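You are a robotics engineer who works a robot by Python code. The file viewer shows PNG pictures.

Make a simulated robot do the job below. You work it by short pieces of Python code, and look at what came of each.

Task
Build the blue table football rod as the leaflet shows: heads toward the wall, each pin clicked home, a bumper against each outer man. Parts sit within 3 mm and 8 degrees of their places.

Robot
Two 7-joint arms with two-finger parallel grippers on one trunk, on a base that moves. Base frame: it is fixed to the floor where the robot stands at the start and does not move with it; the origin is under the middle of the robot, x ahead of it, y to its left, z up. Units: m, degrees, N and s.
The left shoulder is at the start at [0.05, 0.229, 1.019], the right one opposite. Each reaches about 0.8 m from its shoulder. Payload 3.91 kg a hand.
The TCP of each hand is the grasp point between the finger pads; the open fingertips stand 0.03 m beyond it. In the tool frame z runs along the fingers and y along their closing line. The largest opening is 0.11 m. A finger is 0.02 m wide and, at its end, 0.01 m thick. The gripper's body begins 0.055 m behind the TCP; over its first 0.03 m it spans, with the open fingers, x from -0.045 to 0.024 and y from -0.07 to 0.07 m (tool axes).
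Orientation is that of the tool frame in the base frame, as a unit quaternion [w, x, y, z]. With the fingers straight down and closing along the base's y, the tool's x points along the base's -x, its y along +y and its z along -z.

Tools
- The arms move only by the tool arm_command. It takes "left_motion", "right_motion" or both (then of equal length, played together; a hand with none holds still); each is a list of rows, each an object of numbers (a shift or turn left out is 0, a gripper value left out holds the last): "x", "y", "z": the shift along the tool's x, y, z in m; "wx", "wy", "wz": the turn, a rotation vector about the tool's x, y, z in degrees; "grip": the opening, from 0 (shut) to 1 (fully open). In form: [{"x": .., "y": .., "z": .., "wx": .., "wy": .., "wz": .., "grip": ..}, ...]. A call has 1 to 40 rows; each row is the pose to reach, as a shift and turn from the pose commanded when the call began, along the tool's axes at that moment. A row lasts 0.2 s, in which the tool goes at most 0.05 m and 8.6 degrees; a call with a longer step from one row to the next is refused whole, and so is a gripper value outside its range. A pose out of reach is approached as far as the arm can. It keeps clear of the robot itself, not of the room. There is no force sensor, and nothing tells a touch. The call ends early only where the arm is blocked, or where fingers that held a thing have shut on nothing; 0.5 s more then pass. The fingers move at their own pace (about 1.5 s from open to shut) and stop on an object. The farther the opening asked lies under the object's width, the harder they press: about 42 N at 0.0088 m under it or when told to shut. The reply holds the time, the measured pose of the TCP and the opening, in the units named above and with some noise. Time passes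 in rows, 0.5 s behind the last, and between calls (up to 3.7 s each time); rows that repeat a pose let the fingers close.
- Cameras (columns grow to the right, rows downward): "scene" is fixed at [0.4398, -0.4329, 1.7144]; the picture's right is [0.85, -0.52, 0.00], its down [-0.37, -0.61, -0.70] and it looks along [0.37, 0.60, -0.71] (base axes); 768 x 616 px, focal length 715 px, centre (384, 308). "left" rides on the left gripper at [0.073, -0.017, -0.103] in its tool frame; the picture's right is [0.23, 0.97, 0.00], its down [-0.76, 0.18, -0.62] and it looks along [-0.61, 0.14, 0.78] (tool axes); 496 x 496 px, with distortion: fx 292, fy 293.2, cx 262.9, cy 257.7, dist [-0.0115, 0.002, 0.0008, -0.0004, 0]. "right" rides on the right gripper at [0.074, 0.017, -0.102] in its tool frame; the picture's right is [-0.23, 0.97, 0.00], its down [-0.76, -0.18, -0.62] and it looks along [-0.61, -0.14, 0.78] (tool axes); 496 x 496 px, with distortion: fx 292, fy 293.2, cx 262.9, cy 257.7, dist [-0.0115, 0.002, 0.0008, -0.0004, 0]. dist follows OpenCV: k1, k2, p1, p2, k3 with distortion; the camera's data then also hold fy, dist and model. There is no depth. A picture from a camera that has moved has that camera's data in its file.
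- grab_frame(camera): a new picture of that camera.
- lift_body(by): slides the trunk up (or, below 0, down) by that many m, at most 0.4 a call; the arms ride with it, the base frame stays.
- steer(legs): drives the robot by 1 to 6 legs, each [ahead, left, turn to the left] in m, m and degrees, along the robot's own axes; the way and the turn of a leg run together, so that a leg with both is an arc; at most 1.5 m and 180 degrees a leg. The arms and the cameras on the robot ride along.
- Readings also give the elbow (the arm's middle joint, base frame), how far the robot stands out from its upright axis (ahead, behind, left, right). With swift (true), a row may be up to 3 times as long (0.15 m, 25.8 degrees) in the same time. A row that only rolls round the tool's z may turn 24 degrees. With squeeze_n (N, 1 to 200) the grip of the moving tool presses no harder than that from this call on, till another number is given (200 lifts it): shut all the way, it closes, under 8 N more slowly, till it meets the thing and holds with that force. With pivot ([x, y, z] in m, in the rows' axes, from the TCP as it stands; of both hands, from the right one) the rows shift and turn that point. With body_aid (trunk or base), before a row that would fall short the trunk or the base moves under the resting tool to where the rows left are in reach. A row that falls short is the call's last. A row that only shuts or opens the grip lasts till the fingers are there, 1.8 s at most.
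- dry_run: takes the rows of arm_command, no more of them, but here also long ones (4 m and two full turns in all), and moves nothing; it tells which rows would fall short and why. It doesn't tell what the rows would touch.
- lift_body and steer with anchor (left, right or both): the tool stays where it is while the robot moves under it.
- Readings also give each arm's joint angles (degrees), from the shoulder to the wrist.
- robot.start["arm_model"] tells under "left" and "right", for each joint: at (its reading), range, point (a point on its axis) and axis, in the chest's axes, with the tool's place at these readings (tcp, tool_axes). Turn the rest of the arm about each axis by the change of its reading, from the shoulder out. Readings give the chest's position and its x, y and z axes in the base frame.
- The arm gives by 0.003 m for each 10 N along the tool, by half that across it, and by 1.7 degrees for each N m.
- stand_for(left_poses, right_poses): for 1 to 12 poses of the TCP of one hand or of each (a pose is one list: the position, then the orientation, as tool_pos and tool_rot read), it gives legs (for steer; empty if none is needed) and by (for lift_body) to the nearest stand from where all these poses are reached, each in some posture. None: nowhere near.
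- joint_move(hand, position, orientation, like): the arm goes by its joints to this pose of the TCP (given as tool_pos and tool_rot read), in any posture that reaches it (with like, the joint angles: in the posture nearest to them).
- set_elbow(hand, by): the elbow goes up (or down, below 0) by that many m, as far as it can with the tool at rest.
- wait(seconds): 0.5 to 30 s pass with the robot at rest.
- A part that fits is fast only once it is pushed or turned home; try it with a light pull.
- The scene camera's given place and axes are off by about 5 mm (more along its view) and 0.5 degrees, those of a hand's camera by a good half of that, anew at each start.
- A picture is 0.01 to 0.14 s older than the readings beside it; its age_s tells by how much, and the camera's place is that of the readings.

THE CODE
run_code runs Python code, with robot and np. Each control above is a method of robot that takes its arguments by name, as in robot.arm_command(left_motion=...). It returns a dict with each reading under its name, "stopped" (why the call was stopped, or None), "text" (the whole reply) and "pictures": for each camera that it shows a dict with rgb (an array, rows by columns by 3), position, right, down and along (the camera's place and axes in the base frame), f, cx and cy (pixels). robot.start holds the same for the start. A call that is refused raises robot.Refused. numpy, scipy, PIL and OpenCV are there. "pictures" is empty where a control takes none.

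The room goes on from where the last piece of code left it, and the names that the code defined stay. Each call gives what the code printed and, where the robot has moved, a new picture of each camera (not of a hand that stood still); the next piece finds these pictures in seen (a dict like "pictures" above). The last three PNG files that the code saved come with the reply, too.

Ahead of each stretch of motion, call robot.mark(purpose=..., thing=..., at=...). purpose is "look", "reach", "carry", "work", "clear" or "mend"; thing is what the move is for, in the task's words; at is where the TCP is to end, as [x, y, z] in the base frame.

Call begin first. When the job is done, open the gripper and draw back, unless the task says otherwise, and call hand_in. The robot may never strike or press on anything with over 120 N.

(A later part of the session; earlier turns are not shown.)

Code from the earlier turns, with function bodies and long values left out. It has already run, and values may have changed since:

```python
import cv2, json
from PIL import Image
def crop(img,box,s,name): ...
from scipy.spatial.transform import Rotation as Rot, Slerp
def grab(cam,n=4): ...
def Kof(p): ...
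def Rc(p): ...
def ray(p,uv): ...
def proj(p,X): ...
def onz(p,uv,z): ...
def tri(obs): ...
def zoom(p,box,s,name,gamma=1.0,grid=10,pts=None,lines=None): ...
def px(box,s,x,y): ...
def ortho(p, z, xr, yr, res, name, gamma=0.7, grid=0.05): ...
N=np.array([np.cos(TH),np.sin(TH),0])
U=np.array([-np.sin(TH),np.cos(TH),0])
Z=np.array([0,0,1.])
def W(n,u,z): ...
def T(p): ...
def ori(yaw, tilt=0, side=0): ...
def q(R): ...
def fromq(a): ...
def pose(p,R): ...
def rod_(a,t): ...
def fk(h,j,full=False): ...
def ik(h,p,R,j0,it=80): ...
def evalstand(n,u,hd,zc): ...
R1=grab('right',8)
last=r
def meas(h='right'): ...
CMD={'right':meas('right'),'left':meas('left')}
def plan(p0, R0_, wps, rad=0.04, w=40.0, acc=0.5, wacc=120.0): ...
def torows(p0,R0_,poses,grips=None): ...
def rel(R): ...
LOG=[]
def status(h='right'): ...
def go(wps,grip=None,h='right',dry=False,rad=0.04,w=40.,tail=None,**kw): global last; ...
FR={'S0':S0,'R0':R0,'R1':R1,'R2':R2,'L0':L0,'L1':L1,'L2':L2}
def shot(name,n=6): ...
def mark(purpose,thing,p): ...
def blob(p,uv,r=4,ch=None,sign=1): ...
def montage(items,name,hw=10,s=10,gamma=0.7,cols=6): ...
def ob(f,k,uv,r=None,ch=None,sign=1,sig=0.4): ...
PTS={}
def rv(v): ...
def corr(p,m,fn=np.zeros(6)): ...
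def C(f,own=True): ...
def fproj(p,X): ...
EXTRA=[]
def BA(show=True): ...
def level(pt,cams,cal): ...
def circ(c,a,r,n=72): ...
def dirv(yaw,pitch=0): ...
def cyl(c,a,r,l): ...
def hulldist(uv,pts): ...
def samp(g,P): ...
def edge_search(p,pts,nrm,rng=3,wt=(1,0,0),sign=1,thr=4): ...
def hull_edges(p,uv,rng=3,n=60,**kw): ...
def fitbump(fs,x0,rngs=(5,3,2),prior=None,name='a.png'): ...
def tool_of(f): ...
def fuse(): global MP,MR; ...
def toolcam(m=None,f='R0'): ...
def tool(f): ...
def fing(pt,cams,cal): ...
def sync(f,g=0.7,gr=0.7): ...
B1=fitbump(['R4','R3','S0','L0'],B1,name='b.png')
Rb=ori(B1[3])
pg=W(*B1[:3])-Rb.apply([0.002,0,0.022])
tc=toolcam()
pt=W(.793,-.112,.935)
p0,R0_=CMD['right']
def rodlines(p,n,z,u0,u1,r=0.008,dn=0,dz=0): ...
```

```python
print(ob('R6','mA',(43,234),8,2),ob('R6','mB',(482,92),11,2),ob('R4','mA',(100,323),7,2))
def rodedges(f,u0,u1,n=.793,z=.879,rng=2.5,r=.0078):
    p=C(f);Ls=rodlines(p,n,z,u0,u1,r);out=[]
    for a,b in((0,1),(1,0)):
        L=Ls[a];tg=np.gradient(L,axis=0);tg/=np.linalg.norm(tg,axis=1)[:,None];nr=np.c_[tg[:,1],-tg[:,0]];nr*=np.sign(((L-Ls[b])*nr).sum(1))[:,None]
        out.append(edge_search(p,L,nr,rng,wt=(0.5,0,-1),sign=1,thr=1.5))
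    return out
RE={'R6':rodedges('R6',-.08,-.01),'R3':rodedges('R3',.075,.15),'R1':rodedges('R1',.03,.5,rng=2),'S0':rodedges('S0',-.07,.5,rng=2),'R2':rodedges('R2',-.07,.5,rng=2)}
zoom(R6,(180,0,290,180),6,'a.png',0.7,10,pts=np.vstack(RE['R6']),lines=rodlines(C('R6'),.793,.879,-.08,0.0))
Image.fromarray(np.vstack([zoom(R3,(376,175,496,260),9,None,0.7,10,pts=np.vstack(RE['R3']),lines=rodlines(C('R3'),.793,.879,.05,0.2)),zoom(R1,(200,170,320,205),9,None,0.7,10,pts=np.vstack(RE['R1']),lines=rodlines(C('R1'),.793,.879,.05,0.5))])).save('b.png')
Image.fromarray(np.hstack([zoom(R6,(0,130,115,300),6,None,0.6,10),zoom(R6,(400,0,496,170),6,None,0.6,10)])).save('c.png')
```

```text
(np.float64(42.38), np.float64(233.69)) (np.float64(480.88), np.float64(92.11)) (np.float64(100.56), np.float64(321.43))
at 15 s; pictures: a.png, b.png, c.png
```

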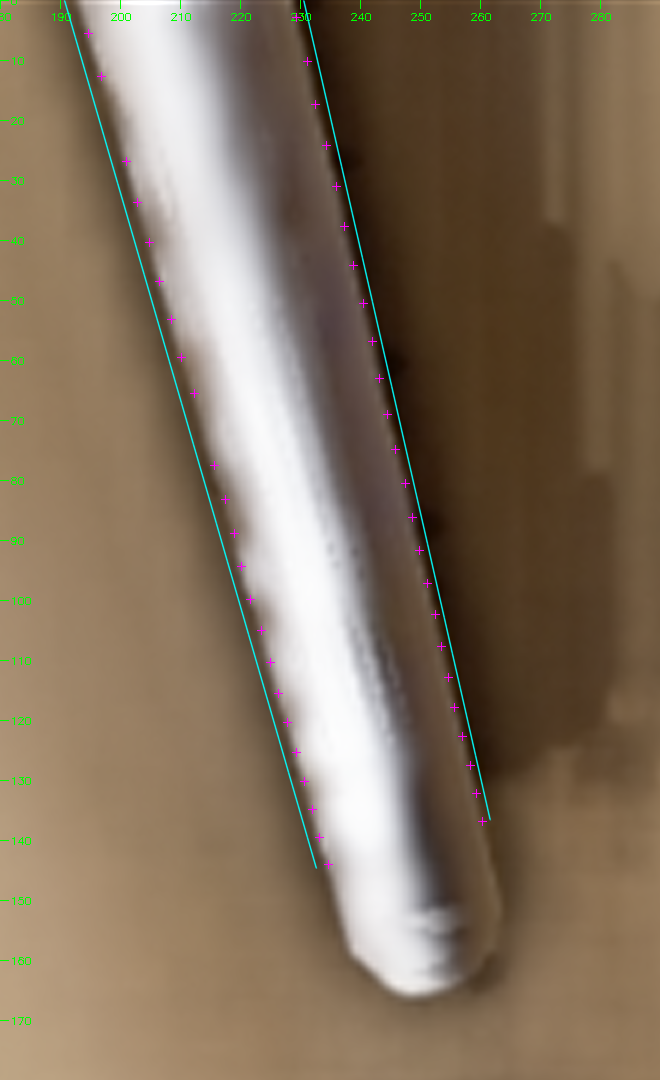

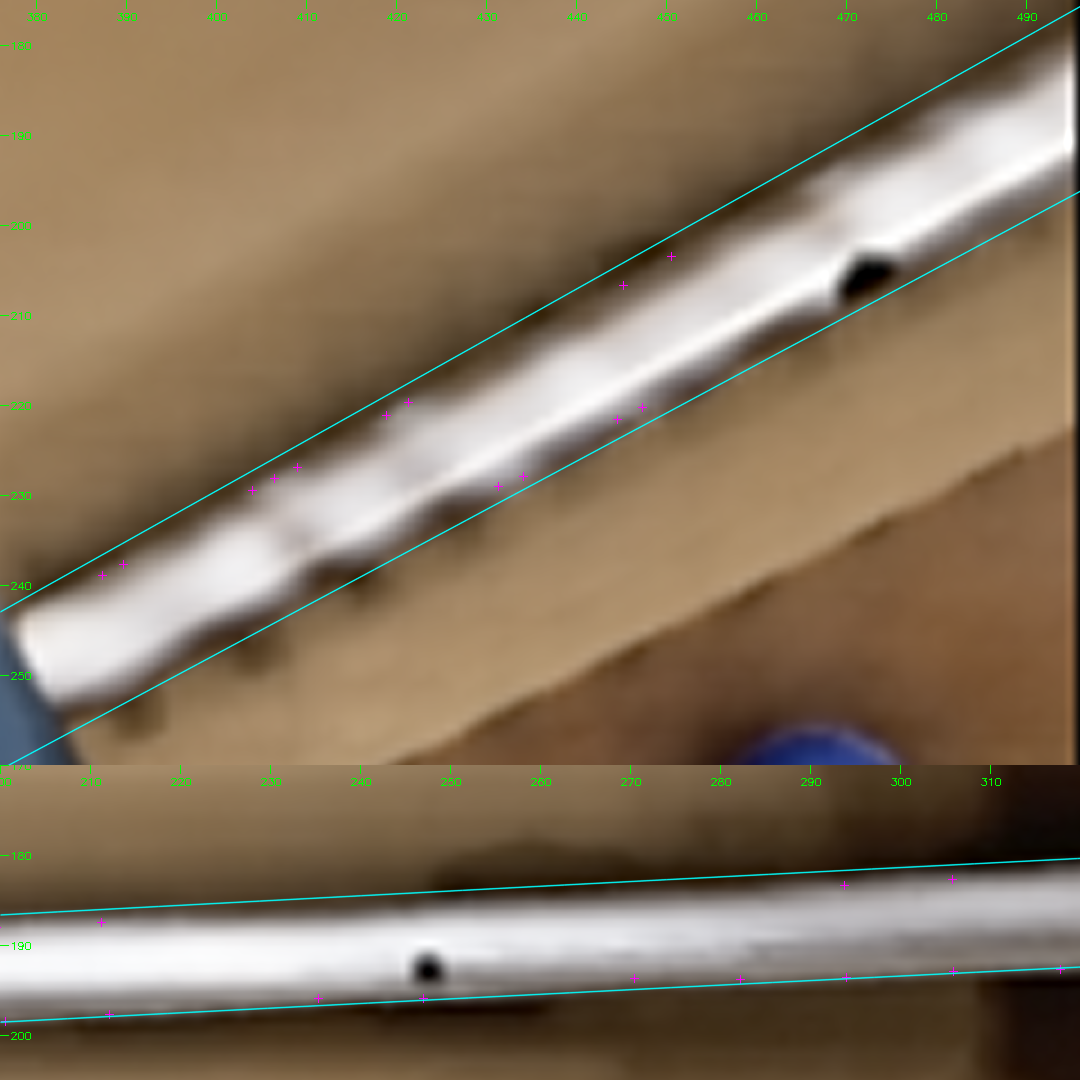

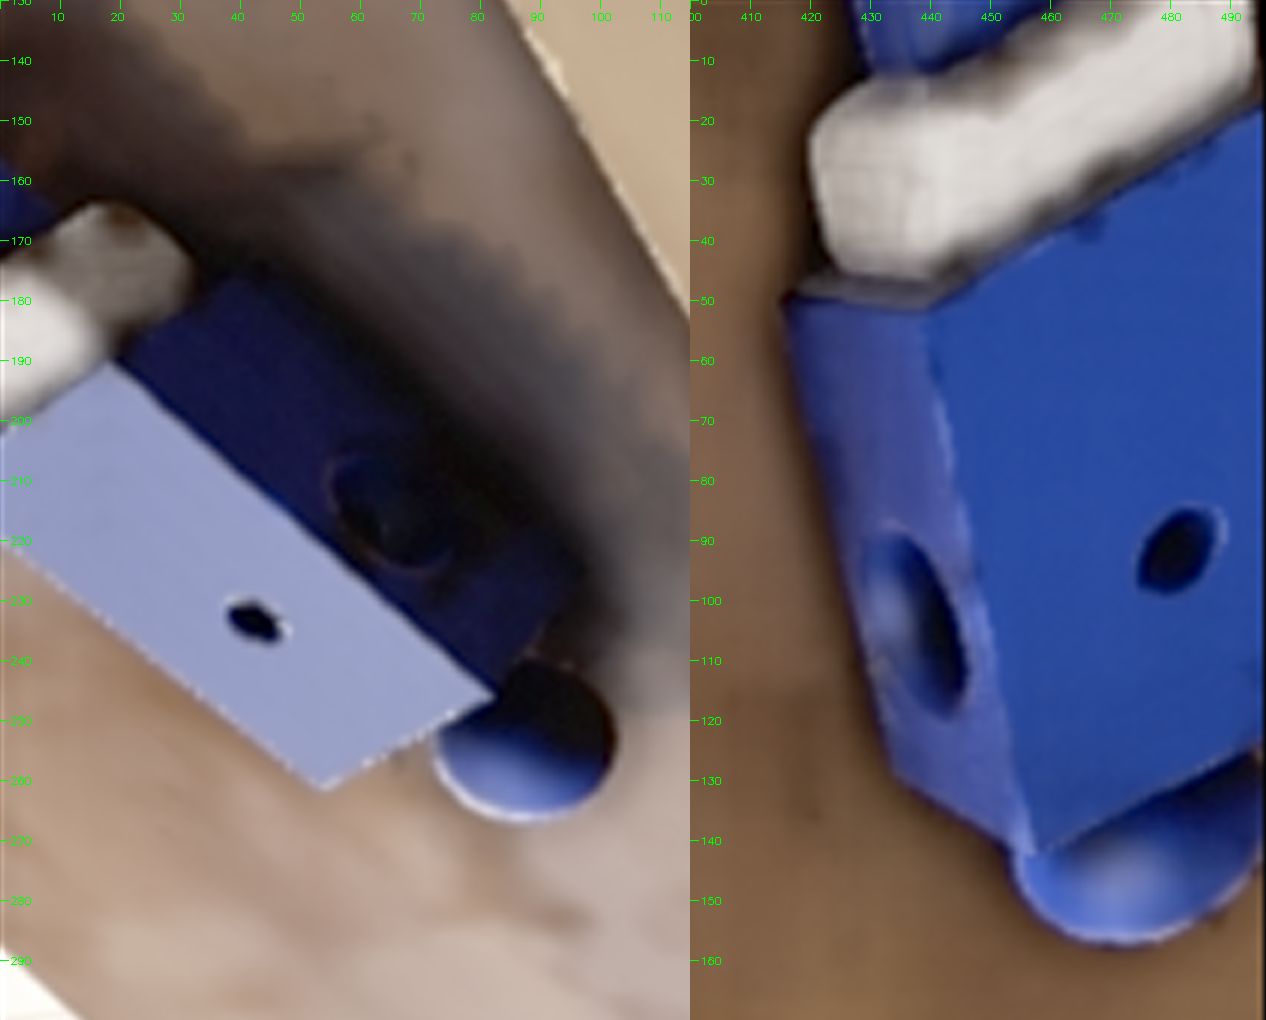

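```python
RE={'R6':rodedges('R6',-.08,-.01,z=.8795,r=.007),'R3':rodedges('R3',.075,.145,z=.8795,r=.007,rng=2),'R1':rodedges('R1',.03,.5,rng=1.8,z=.8795,r=.007),'S0':rodedges('S0',-.07,.5,rng=1.8,z=.8795,r=.007),'R2':rodedges('R2',-.07,.5,rng=1.8,z=.8795,r=.007)}
print({f:[len(a) for a in v] for f,v in RE.items()})
def undist(p,uv):
    uv=np.array(uv,float).reshape(-1,1,2);n=cv2.undistortPoints(uv,Kof(p),np.array(p.get('dist',np.zeros(5))))[:,0];d=np.c_[n,np.ones(len(n))];return d/np.linalg.norm(d,axis=1)[:,None]
PTS['_rod']=np.array([.793,.8795,.007]);PTS['_rodd']=np.zeros(3)
def rodaxis(pt=PTS):
    a=U+pt['_rodd'][0]*N+pt['_rodd'][1]*Z;return W(pt['_rod'][0],.2,pt['_rod'][1]),a/np.linalg.norm(a)
def rodres(p,e,A,a,r):
    d=undist(p,e)@np.array([p['right'],p['down'],p['along']]);nn=np.cross(d,a);s=np.linalg.norm(nn,axis=1);nn/=s[:,None];v=A-p['position']
    return (np.abs(nn@v)-r)/(np.linalg.norm(np.cross(v,a))/s)*p['f']
def rodfit(pt,cams,cal):
    A,a=rodaxis(pt);r=pt['_rod'][2];out=[[pt['_rodd'][1]/1e-3,pt['_rodd'][2]/1e-3]]
    for f,v in RE.items():
        for e in v:
            if len(e): out.append(rodres(cams[f],e,A,a,r)/(0.4*np.sqrt(max(len(e)/3,1))))
    for k in['h1','h2','h3']:
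        d=pt[k]-A;d-=a*(d@a);out.append([d@N/2e-4,(d[2]-r+.0001)/3e-4])
    return np.concatenate(out)
rodfit.frames=RE
EXTRA.append(rodfit)
ob('R6','hdA',(87.8,253.2),sig=.6);ob('R6','mA',(42.5,233.6));ob('R6','mB',(481.2,91.8),sig=.6)
ob('R6','Asf',(82.7,246),sig=.6);ob('R6','Asn',(54,261.6),sig=.6);ob('R6','Ahf',(18.2,190),sig=.6)
ob('S0','Ahf',(327,475.6),sig=.6);ob('S0','Asf',(357.6,492.2),sig=.6);ob('S0','Asn',(344.3,507.5),sig=.6);ob('S0','Ahn',(315,491),sig=.6)
ob('R3','Ahn',(160,215),sig=.8);ob('R3','Asn',(142,247),sig=.8)
def lev2(pt,cams,cal): return [(pt[k][2]-pt['mA'][2])/3e-4 for k in['mB','Asf','Asn','Ahf','Ahn']]
EXTRA.append(lev2)
BA()
montage([(f,k,fproj(C(f),PTS[k])[0]) for f,k in[('R3','Ahn'),('R3','Asn'),('R4','Ahn'),('R4','Ahf'),('R4','Asn'),('R4','mA'),('R5','Ahn'),('R6','mA'),('R6','mB')]],'a.png')
B1=fitbump(['R4','R3','S0','L0'],B1,name='b.png')
for f in['R4','R5','R6']: print(f,T(tool(f)[0]),rel(tool(f)[1]))
```

```text
{'R6': [24, 21], 'R3': [6, 5], 'R1': [15, 22], 'S0': [26, 28], 'R2': [12, 26]}
cost 106.2 dof 278
S [ 2.5 -1.   9.4] [ 0.34  0.16 -0.09] sd [2.5 3.4 2.7] [0.18 0.13 0.11]
R [-0.1 -0.  -3.2] [ 0.08 -0.14  0.19] sd [0.3 0.5 1. ] [0.13 0.11 0.09]
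L [-1.6  1.6  0.8] [-0.26 -0.17 -0.12] sd [2.1 2.  2.4] [0.22 0.23 0.2 ]
h1 [0.7934 0.524  0.8868] [1.1 0.9 1.2] {}
h2 [0.7933 0.3391 0.8868] [0.8 0.7 1.2] {}
h3 [0.7933 0.1541 0.887 ] [0.6 0.6 1.2] {}
s1n [0.7744 0.5829 0.9025] [1.2 1.4 2. ] {}
s1f [0.8125 0.583  0.9025] [1.3 1.5 2. ] {}
s2n [0.7742 0.7295 0.9025] [1.3 1.9 2. ] {}
s2f [0.8125 0.729  0.9024] [1.4 1.9 2. ] {}
mA [ 0.6426 -0.1071  0.8752] [0.6 0.6 1.1] {}
mB [ 0.9119 -0.0838  0.8752] [0.8 0.8 1.1] {}
hdC [0.8937 0.133  0.8623] [1.3 1.  1.8] {}
hdA [ 0.6507 -0.137   0.8622] [0.7 0.7 1.3] {}
bc1 [ 0.7048 -0.2192  0.8649] [1.8 1.4 3.2] {}
bc2 [0.7037 0.7602 0.864 ] [1.7 2.6 3.3] {}
lf1 [0.8971 0.6222 0.8497] [2.1 2.1 2.8] {}
lf2 [0.8968 0.1979 0.8506] [1.6 1.5 2.5] {}
pa [ 1.0065 -0.0519  0.8823] [1.2 1.  1.5] {}
pb [ 1.0074 -0.1027  0.8818] [1.2 1.  1.5] {}
Asf [ 0.6627 -0.1227  0.8752] [0.7 0.8 1.1] {}
Asn [ 0.6344 -0.1297  0.8754] [0.7 0.8 1.1] {'S0': [0.2, 1.2]}
Ahf [ 0.6493 -0.0765  0.8751] [0.7 0.7 1.1] {}
Ahn [ 0.6218 -0.0838  0.8752] [0.8 0.9 1.1] {'R3': [0.3, 0.7]}
_f [0.0097 0.0004 0.0301] [0.2 0.3 0.5]
_rod [0.7933 0.8802 0.0067] [0.6 1.2 0.1]
_rodd [0.0004 0.     0.    ] [1.8 0.8 1. ]
[  0.6461   0.0482   0.8608 -26.7106   0.0127   0.0222] rms 0.2067484493412053
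R4 [0.6471 0.0503 0.9141] (np.float64(-26.48), array([0.15, 0.07]))
R5 [0.6489 0.048  0.884 ] (np.float64(-26.56), array([-0.04, -0.04]))
R6 [ 0.7947 -0.1109  0.9342] (np.float64(-89.77), array([0.06, 0.05]))
at 15 s; pictures: a.png, b.png
```

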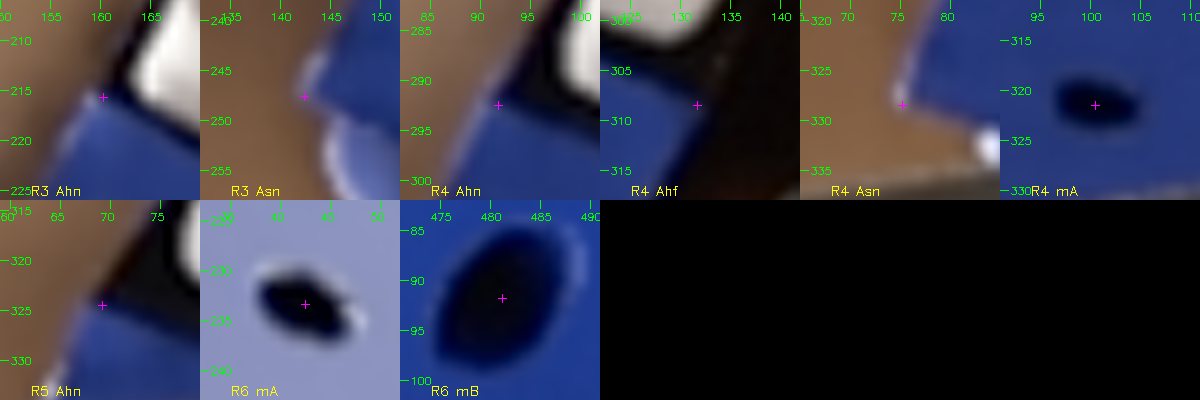

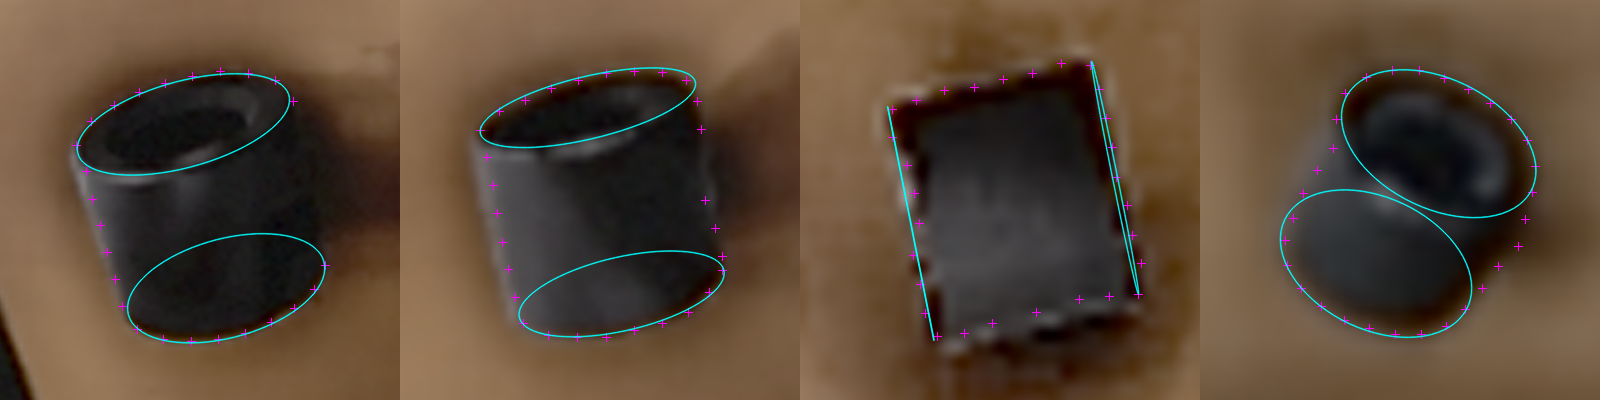

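```python
print(T(onz(C('R6'),(252,165.7),0.884)),T(onz(C('S0'),(411.5,419),0.880)),T(onz(C('R2'),(12,169.5),0.883)))
sync('R6',0.5)
mark('carry','first bumper',W(.7932,-.113,.9025))
go([(W(.7932,-.114,.9025),ori(-90),0.08)])
shot('R7');fuse();print(T(tool('R7')[0]),rel(tool('R7')[1]))
tc=toolcam();BC=np.array([.0022,0,.0225])
zoom(R7,(195,110,325,270),7,'a.png',0.5,10,lines=[fproj(tc,c) for c in cyl(BC,np.array([1.,0,0]),.013,.022)+[circ(BC+[.011+d,0,0],np.array([1.,0,0]),.007) for d in(0,.01,.03)]])
```

```text
[ 0.7926 -0.0914  0.884 ] [ 0.7936 -0.0887  0.88  ] [ 0.7926 -0.0925  0.883 ]
sync mm [ 1.7  1.1 -0.8] deg [ 0.05 -0.06  0.23]
3 rows
t 16.2 stopped None | tcp [ 0.7936 -0.115   0.9015] (np.float64(-90.14), array([-0.15,  0.18])) meas-cmd mm [ 0.4 -1.  -1. ] deg [ 0.18  0.15 -0.14] gap 0.0254 
  j [99.2, 78.0, -115.1, 73.9, -83.4, 75.2, -85.0] chest [0.2004, 0.4222, 1.1622]
[ 0.7938 -0.1155  0.9021] (np.float64(-90.17), array([-0.13,  0.11]))
at 16 s; pictures: scene, right, a.png
```

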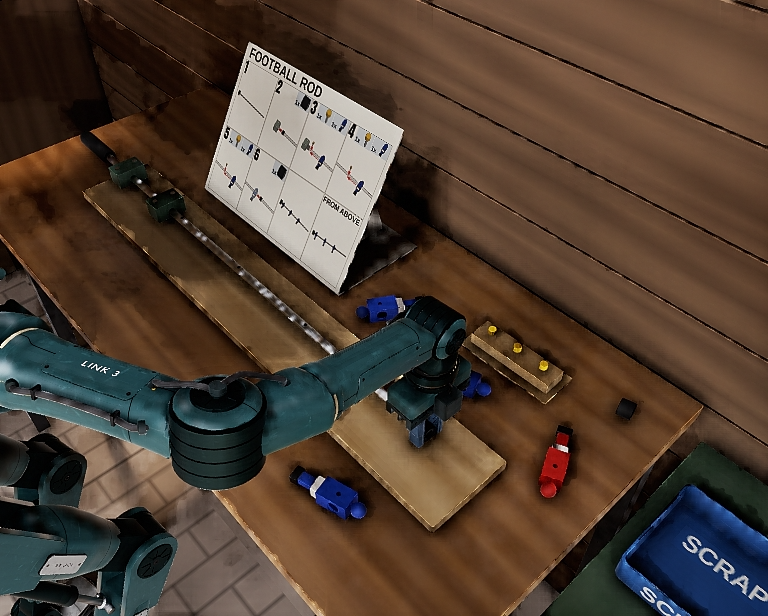

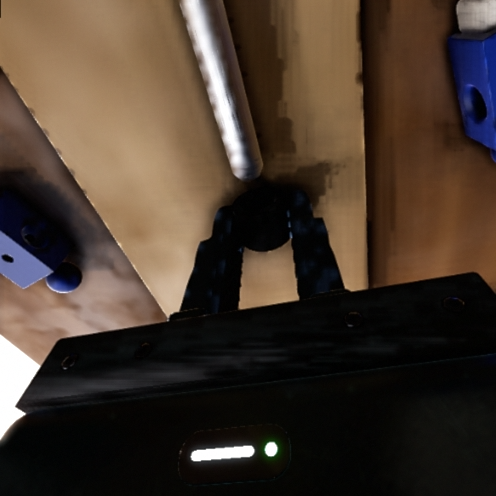

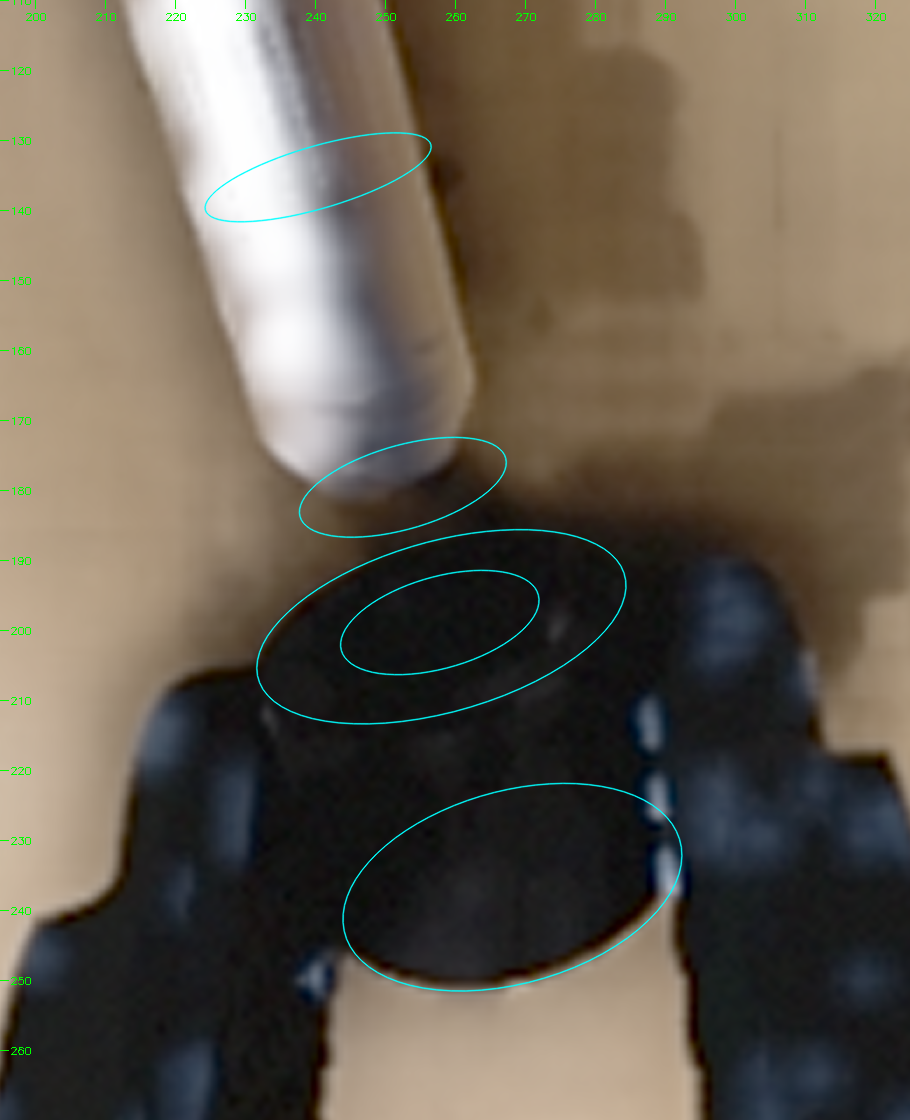

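```python
mark('work','first bumper',W(.793,-.075,.9027))
go([(W(.7929,-.075,.9027),ori(-90),0.03)])
shot('R8');fuse();print(T(tool('R8')[0]),rel(tool('R8')[1]))
def showb(f,name='a.png'): zoom(FR[f],(195,110,325,290),6,name,0.5,10,lines=[fproj(toolcam(),c) for c in cyl(BC,np.array([1.,0,0]),.013,.022)+[circ(BC+[.011+d,0,0],np.array([1.,0,0]),.007) for d in(0,.03,-.045)]])
showb('R8')
```

```text
7 rows
t 17.8 stopped None | tcp [ 0.7921 -0.076   0.9022] (np.float64(-90.14), array([-0.15,  0.18])) meas-cmd mm [-0.8 -1.  -0.5] deg [ 0.18  0.15 -0.14] gap 0.0254 
  j [99.1, 77.5, -114.2, 80.8, -85.3, 75.2, -77.4] chest [0.2003, 0.4222, 1.1622]
[ 0.7921 -0.0759  0.9028] (np.float64(-90.15), array([-0.12,  0.12]))
at 18 s; pictures: scene, right, a.png
```

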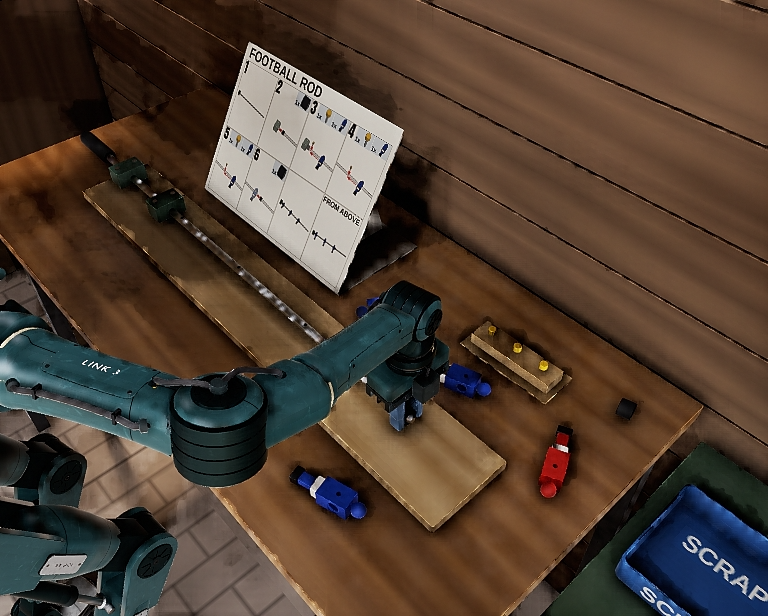

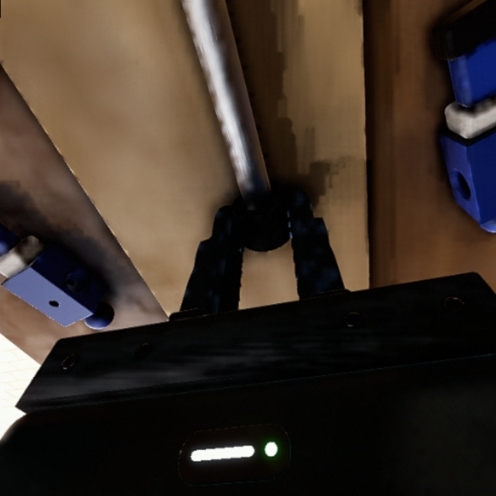

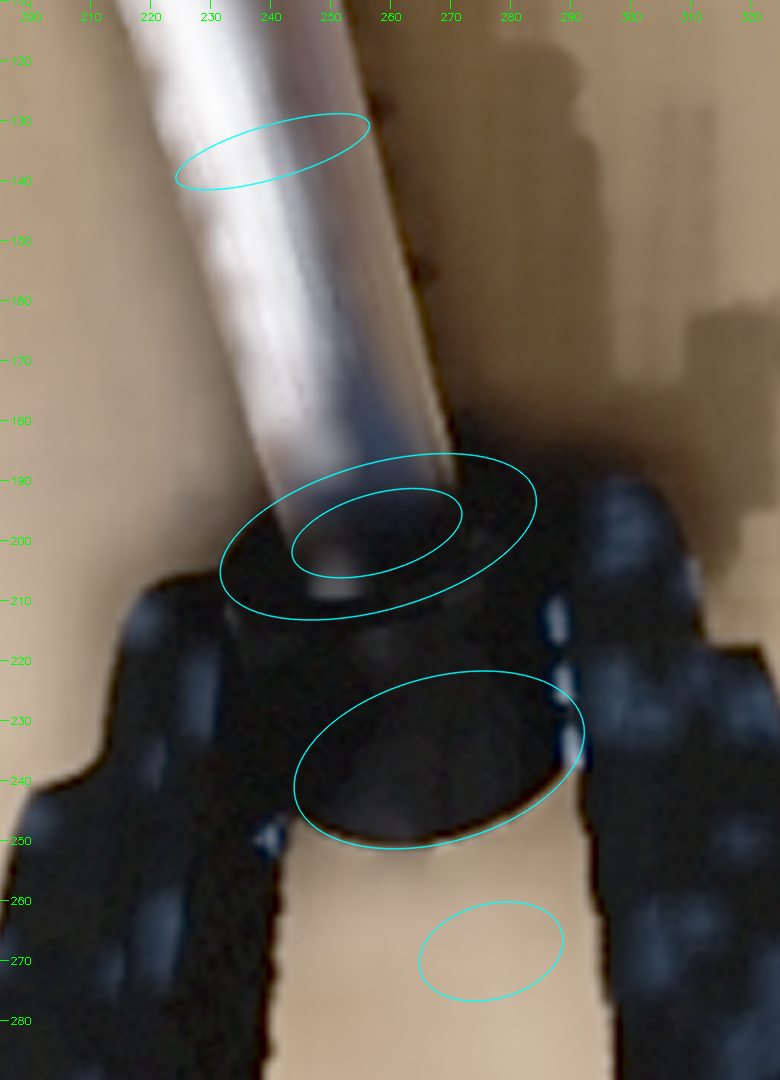

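```python
mark('work','first bumper',W(.793,.547,.9027))
go([(W(.7931,.547,.9027),ori(-90),0.12)],dry=True)
go([(W(.7931,.115,.9027),ori(-90),0.10)])
shot('R9');fuse();print(T(tool('R9')[0]),rel(tool('R9')[1]))
showb('R9')
```

```text
28 rows
every row is in reach
11 rows
t 20.4 stopped None | tcp [0.7944 0.1122 0.9022] (np.float64(-90.23), array([-0.25, -0.06])) meas-cmd mm [ 1.3 -2.8 -0.5] deg [-0.06  0.25 -0.23] gap 0.0253 
  j [102.1, 61.4, -118.0, 97.4, -86.2, 72.2, -45.7] chest [0.2022, 0.4225, 1.1584]
[0.7938 0.1127 0.9028] (np.float64(-90.19), array([-0.22, -0.07]))
at 20 s; pictures: scene, right, a.png
```

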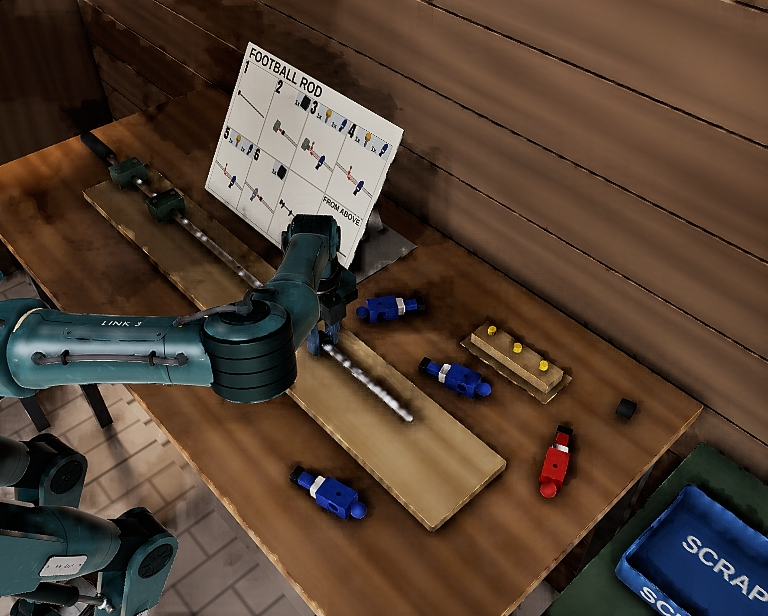

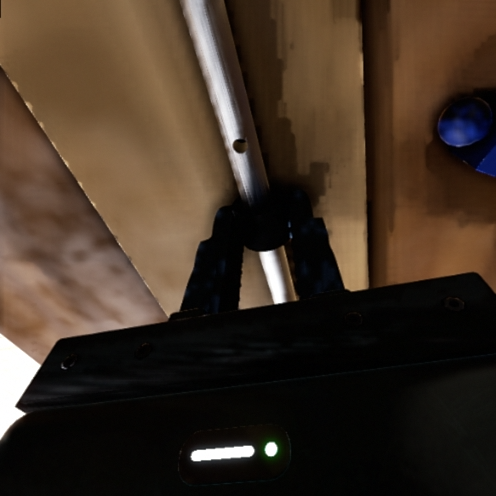

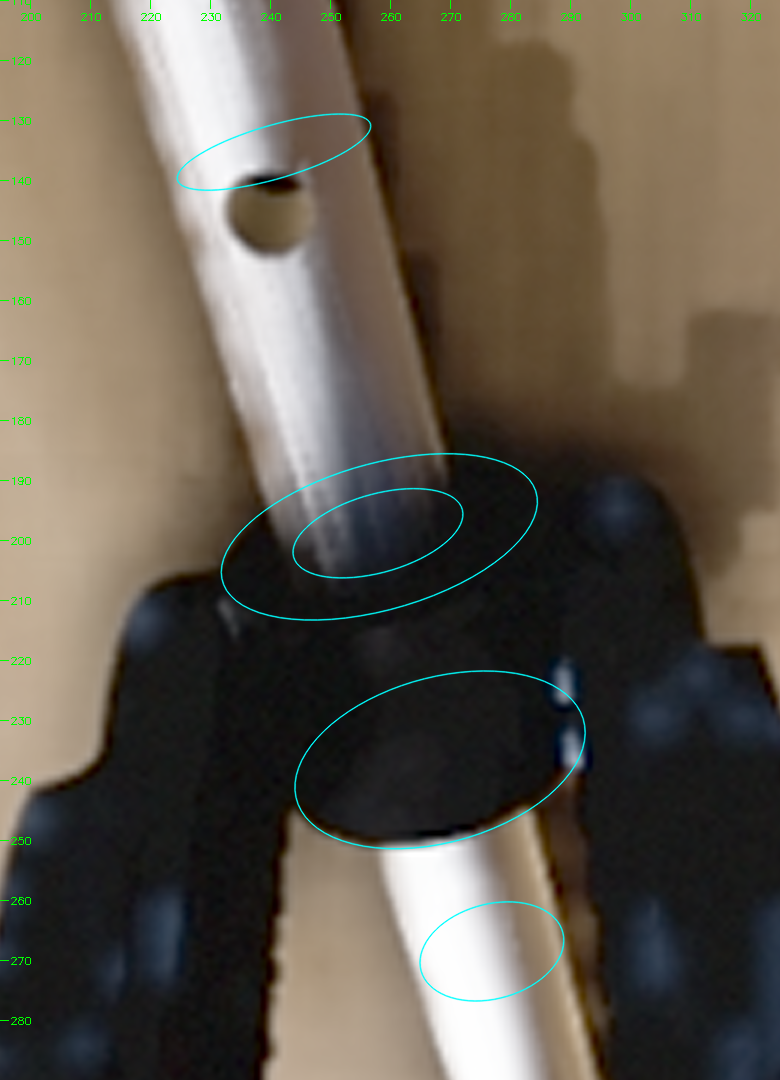

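```python
ob('R9','h3',(240.1,145.5))
go([(W(.7931,.495,.9027),ori(-90),0.12)])
shot('R10');fuse();print(T(tool('R10')[0]),rel(tool('R10')[1]))
zoom(R10,(110,0,340,290),4,'a.png',0.5,10,lines=[fproj(toolcam(),c) for c in cyl(BC,np.array([1.,0,0]),.013,.022)+[circ(BC+[.011+d,0,0],np.array([1.,0,0]),.007) for d in(0,.03,-.045)]],pts=fproj(C('R10'),np.array([PTS[k] for k in['h1','s1n','s1f']])))
```

```text
18 rows
t 24.4 stopped None | tcp [0.794  0.4943 0.9026] (np.float64(-90.07), array([-0.07,  0.09])) meas-cmd mm [ 0.9 -0.7 -0.1] deg [ 0.09  0.07 -0.07] gap 0.0253 
  j [92.3, 0.9, -108.0, 61.6, -79.1, 75.2, -20.8] chest [0.202, 0.4225, 1.1587]
[0.7935 0.4939 0.9018] (np.float64(-90.07), array([-0.06,  0.11]))
at 24 s; pictures: scene, right, a.png
```

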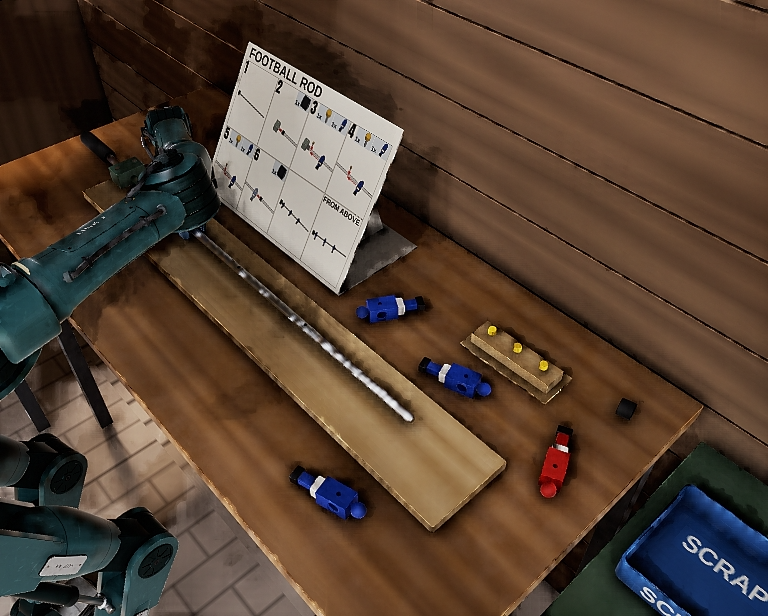

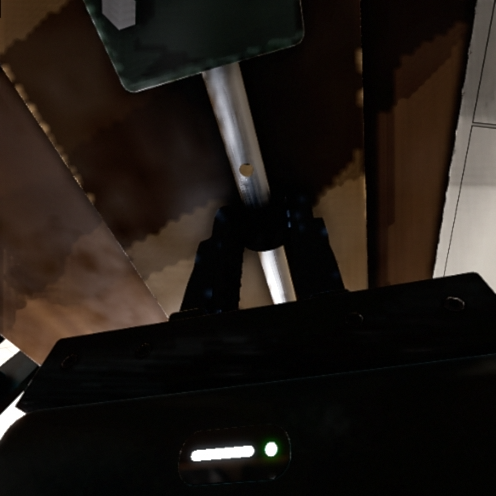

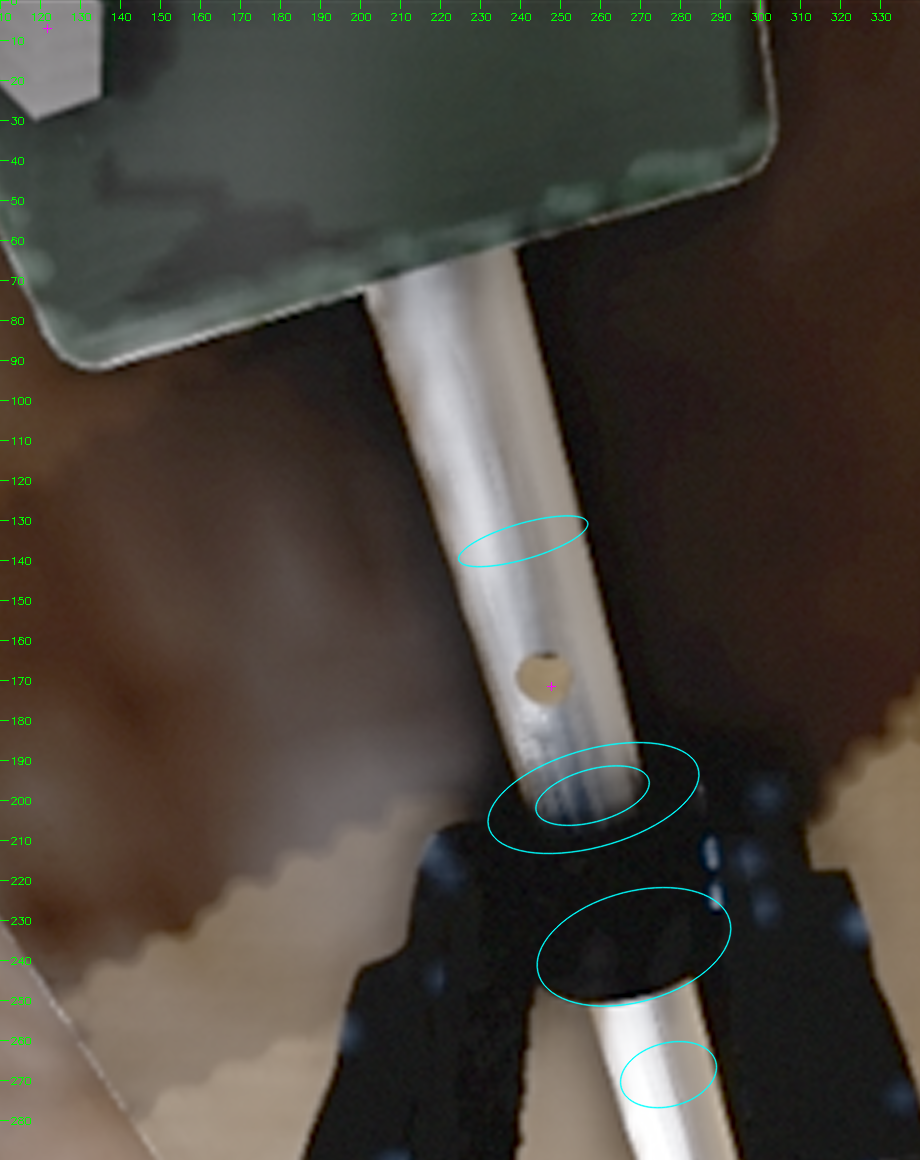

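```python
ob('R10','h1',(245.9,169.7))
print(ob('R8','mA',(54,303),7,2),ob('R7','mA',(8,258),7,2))
ob('R9','hdC',(465,121),sig=1.5)
for f,u0,u1 in[('R7',-.08,-.03),('R8',-.04,.005),('R9',.15,.19),('R10',.52,.555)]: RE[f]=rodedges(f,u0,u1,n=.7933,z=.88,r=.0068)
BA()
for z in[.898,.900]: print(T(onz(C('R10'),(220,66.2),z)),T(onz(C('R10'),(140,91),z)),T(onz(C('R10'),(290,45.2),z)))
print(T(tool('R10')[0]),T(onz(C('R10'),(245.9,169.7),.8868)))
print('hole dia',np.linalg.norm(onz(C('R9'),(232.7,146.5),.886)-onz(C('R9'),(247.5,144.5),.886)))
print('man w',np.linalg.norm(PTS['Asf']-PTS['Asn']))
```

```text
(np.float64(53.67), np.float64(303.28)) (np.float64(7.12), np.float64(258.12))
cost 170.2 dof 481
S [ 2.5 -1.8  9. ] [ 0.3   0.16 -0.1 ] sd [2.4 3.4 2.6] [0.17 0.12 0.1 ]
R [-0.  -0.2 -3.1] [ 0.09 -0.14  0.17] sd [0.3 0.4 0.9] [0.11 0.1  0.07]
L [-1.5  1.5  0.7] [-0.25 -0.15 -0.13] sd [2.  2.  2.3] [0.22 0.22 0.2 ]
h1 [0.7931 0.5245 0.8867] [0.5 0.6 1. ] {}
h2 [0.7932 0.3393 0.8868] [0.4 0.5 1. ] {}
h3 [0.7934 0.1542 0.887 ] [0.3 0.5 1. ] {}
s1n [0.7742 0.583  0.9024] [0.8 1.3 1.9] {}
s1f [0.8122 0.5832 0.9024] [0.9 1.4 1.9] {}
s2n [0.7739 0.7297 0.9024] [0.9 1.7 1.9] {}
s2f [0.8122 0.7292 0.9024] [1.  1.8 1.9] {}
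mA [ 0.6426 -0.1069  0.8752] [0.5 0.5 0.9] {}
mB [ 0.9121 -0.0836  0.8752] [0.6 0.7 1. ] {}
hdC [0.8942 0.1334 0.8619] [0.8 0.7 1.4] {}
hdA [ 0.6508 -0.1368  0.8621] [0.6 0.6 1.1] {}
bc1 [ 0.7051 -0.219   0.8647] [1.7 1.3 3.1] {}
bc2 [0.7034 0.7604 0.864 ] [1.3 2.5 3.2] {}
lf1 [0.8969 0.6225 0.8496] [1.8 2.  2.7] {}
lf2 [0.8968 0.1982 0.8506] [1.5 1.5 2.4] {}
pa [ 1.0067 -0.0516  0.8822] [1.  0.9 1.3] {}
pb [ 1.0076 -0.1024  0.8817] [1.  0.9 1.3] {}
Asf [ 0.6628 -0.1225  0.8752] [0.6 0.7 1. ] {}
Asn [ 0.6345 -0.1295  0.8754] [0.6 0.7 1. ] {'S0': [0.2, 1.2]}
Ahf [ 0.6494 -0.0763  0.8751] [0.6 0.6 1. ] {}
Ahn [ 0.6219 -0.0836  0.8752] [0.8 0.8 1. ] {'R3': [0.2, 0.7]}
_f [0.0097 0.0004 0.0301] [0.2 0.3 0.5]
_rod [0.7933 0.8801 0.0068] [0.3 1.  0. ]
_rodd [-0.0002 -0.0005  0.    ] [0.9 0.8 1. ]
[0.7957 0.563  0.898 ] [0.7679 0.5626 0.898 ] [0.8181 0.5632 0.898 ]
[0.796  0.5631 0.9   ] [0.7687 0.5628 0.9   ] [0.818  0.5633 0.9   ]
[0.7936 0.4936 0.9023] [0.793  0.5246 0.8868]
hole dia 0.006119088804165032
man w 0.029176234241750844
at 24 s; pictures: none, as the robot has not moved
```

```python
mark('work','first bumper',W(.7927,.5497,.9027))
go([(W(.7927,.5497,.9027),ori(-90),0.05)])
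shot('R11');fuse();print(T(tool('R11')[0]),rel(tool('R11')[1]))
zoom(R11,(150,100,340,290),6,'a.png',0.4,10,lines=[fproj(toolcam(),c) for c in cyl(BC,np.array([1.,0,0]),.013,.022)]+[fproj(C('R11'),np.array([W(n,.563,.898) for n in np.linspace(.765,.821,10)]))],pts=fproj(C('R11'),np.array([PTS[k] for k in['h1','s1n','s1f']])))
```

```text
6 rows
t 25.9 stopped None | tcp [0.7924 0.5483 0.9028] (np.float64(-90.14), array([-0.09, -0.07])) meas-cmd mm [-0.3 -1.4  0.1] deg [-0.07  0.09 -0.14] gap 0.0253 
  j [89.6, -11.0, -106.8, 44.8, -78.1, 78.0, -25.0] chest [0.2021, 0.4227, 1.1587]
[0.7928 0.5481 0.9029] (np.float64(-90.14), array([-0.1 , -0.04]))
at 26 s; pictures: scene, right, a.png
```

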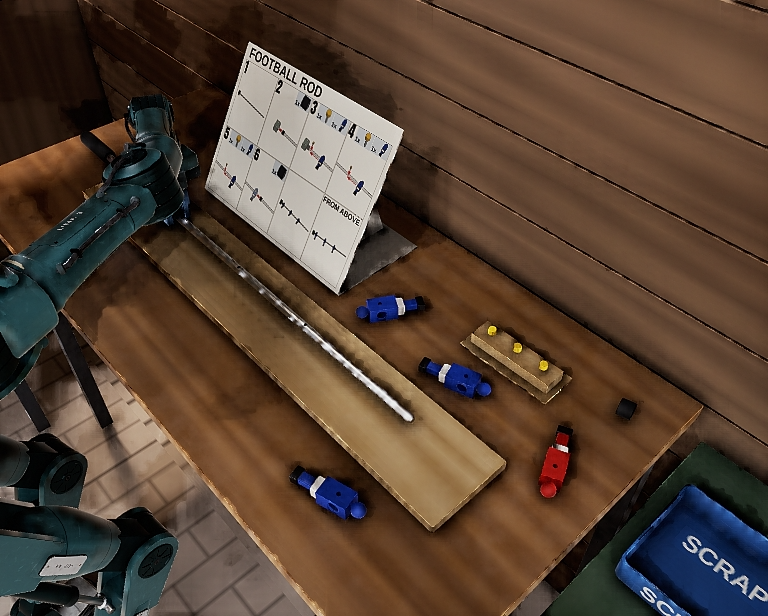

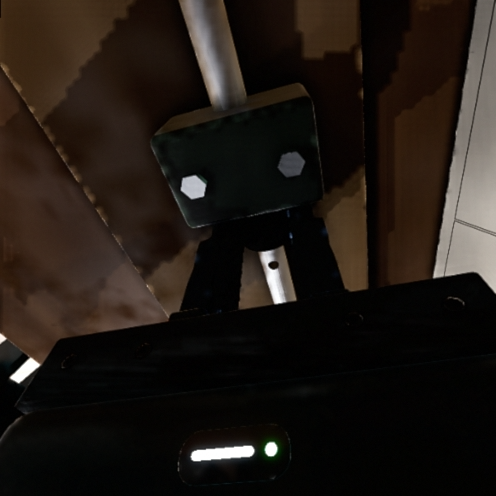

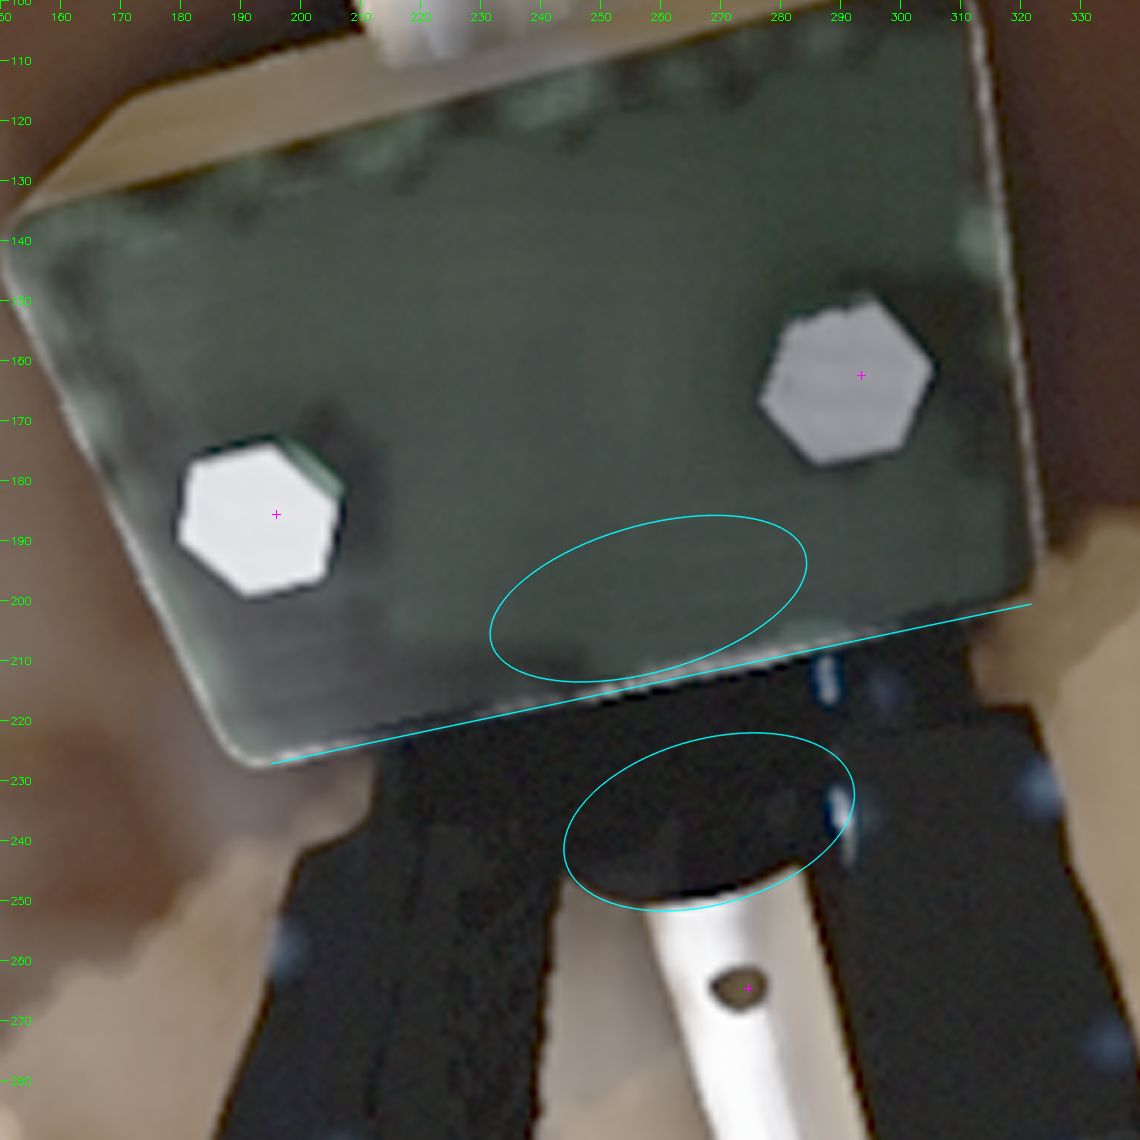

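```python
ob('R11','h1',(273.1,264.6));ob('R11','s1n',(193.1,186.6),sig=1);ob('R11','s1f',(291,163.8),sig=1)
def go(wps,grip=None,h='right',dry=False,rad=0.04,w=41.,tail=None,head=None,**kw):
    global last
    p0,R0_=CMD[h];poses=plan(p0,R0_,wps,rad,w) if wps else []
    grips=[grip(p) if callable(grip) else grip for p,R in poses]
    if head is not None: poses.insert(0,(p0,R0_));grips.insert(0,head)
    if tail is not None:
        poses.append(poses[-1] if poses else (p0,R0_));grips.append(tail)
    rows=torows(p0,R0_,poses,grips);print(len(rows),'rows')
    d=robot.dry_run(**{h+'_motion':rows})['text']
    if dry or 'every row is in reach' not in d: print('DRY:',d);return
    r=robot.arm_command(**{h+'_motion':rows},**kw);last=r;CMD[h]=poses[-1];LOG.append((h,CMD[h],meas(h)))
    if r['stopped']: print(r['text']); CMD[h]=meas(h)
    status(h);return r
d=T(PTS['Asf']+PTS['Asn']-PTS['Ahf']-PTS['Ahn']);hA=np.degrees(np.arctan2(d[1],d[0]));print(hA)
gA=PTS['mA']-0.026*dirv(hA);gA[2]=0.884
p0=CMD['right'][0]
mark('clear','first bumper',p0)
go([],head=0.43)
mark('reach','first blue man',gA)
go([(p0+W(-.005,-.005,.06),ori(-90),0.15),(W(.69,.15,.975),ori(-195),0.22,0.1),(gA+.04*Z,ori(hA-180),0.2)],rad=0.03)
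shot('R12');fuse();print(T(tool('R12')[0]),rel(tool('R12')[1]))
zoom(R12,(170,60,350,290),5,'a.png',0.6,10,pts=fproj(C('R12'),np.array([PTS[k] for k in['mA','Asf','Asn','Ahf','Ahn','hdA']])))
```

```text
-74.2268931867414
1 rows
t 26.5 stopped None | tcp [0.7938 0.548  0.9036] (np.float64(-90.14), array([-0.07,  0.09])) meas-cmd mm [ 1.1 -1.7  0.9] deg [ 0.09  0.07 -0.14] gap 0.0474 
  j [89.7, -11.1, -106.7, 44.6, -78.0, 78.1, -25.1] chest [0.2022, 0.4226, 1.1587]
24 rows
t 31.7 stopped None | tcp [ 0.6363 -0.0834  0.9244] (np.float64(105.81), array([-0.49,  0.14])) meas-cmd mm [ 0.8 -1.5  0.4] deg [0.14 0.49 0.04] gap 0.0474 
  j [118.2, 111.0, -118.4, 114.1, -99.4, 92.6, 89.7] chest [0.2021, 0.4226, 1.1589]
[ 0.6355 -0.0833  0.9246] (np.float64(105.86), array([-0.48,  0.2 ]))
at 32 s; pictures: scene, right, a.png
```

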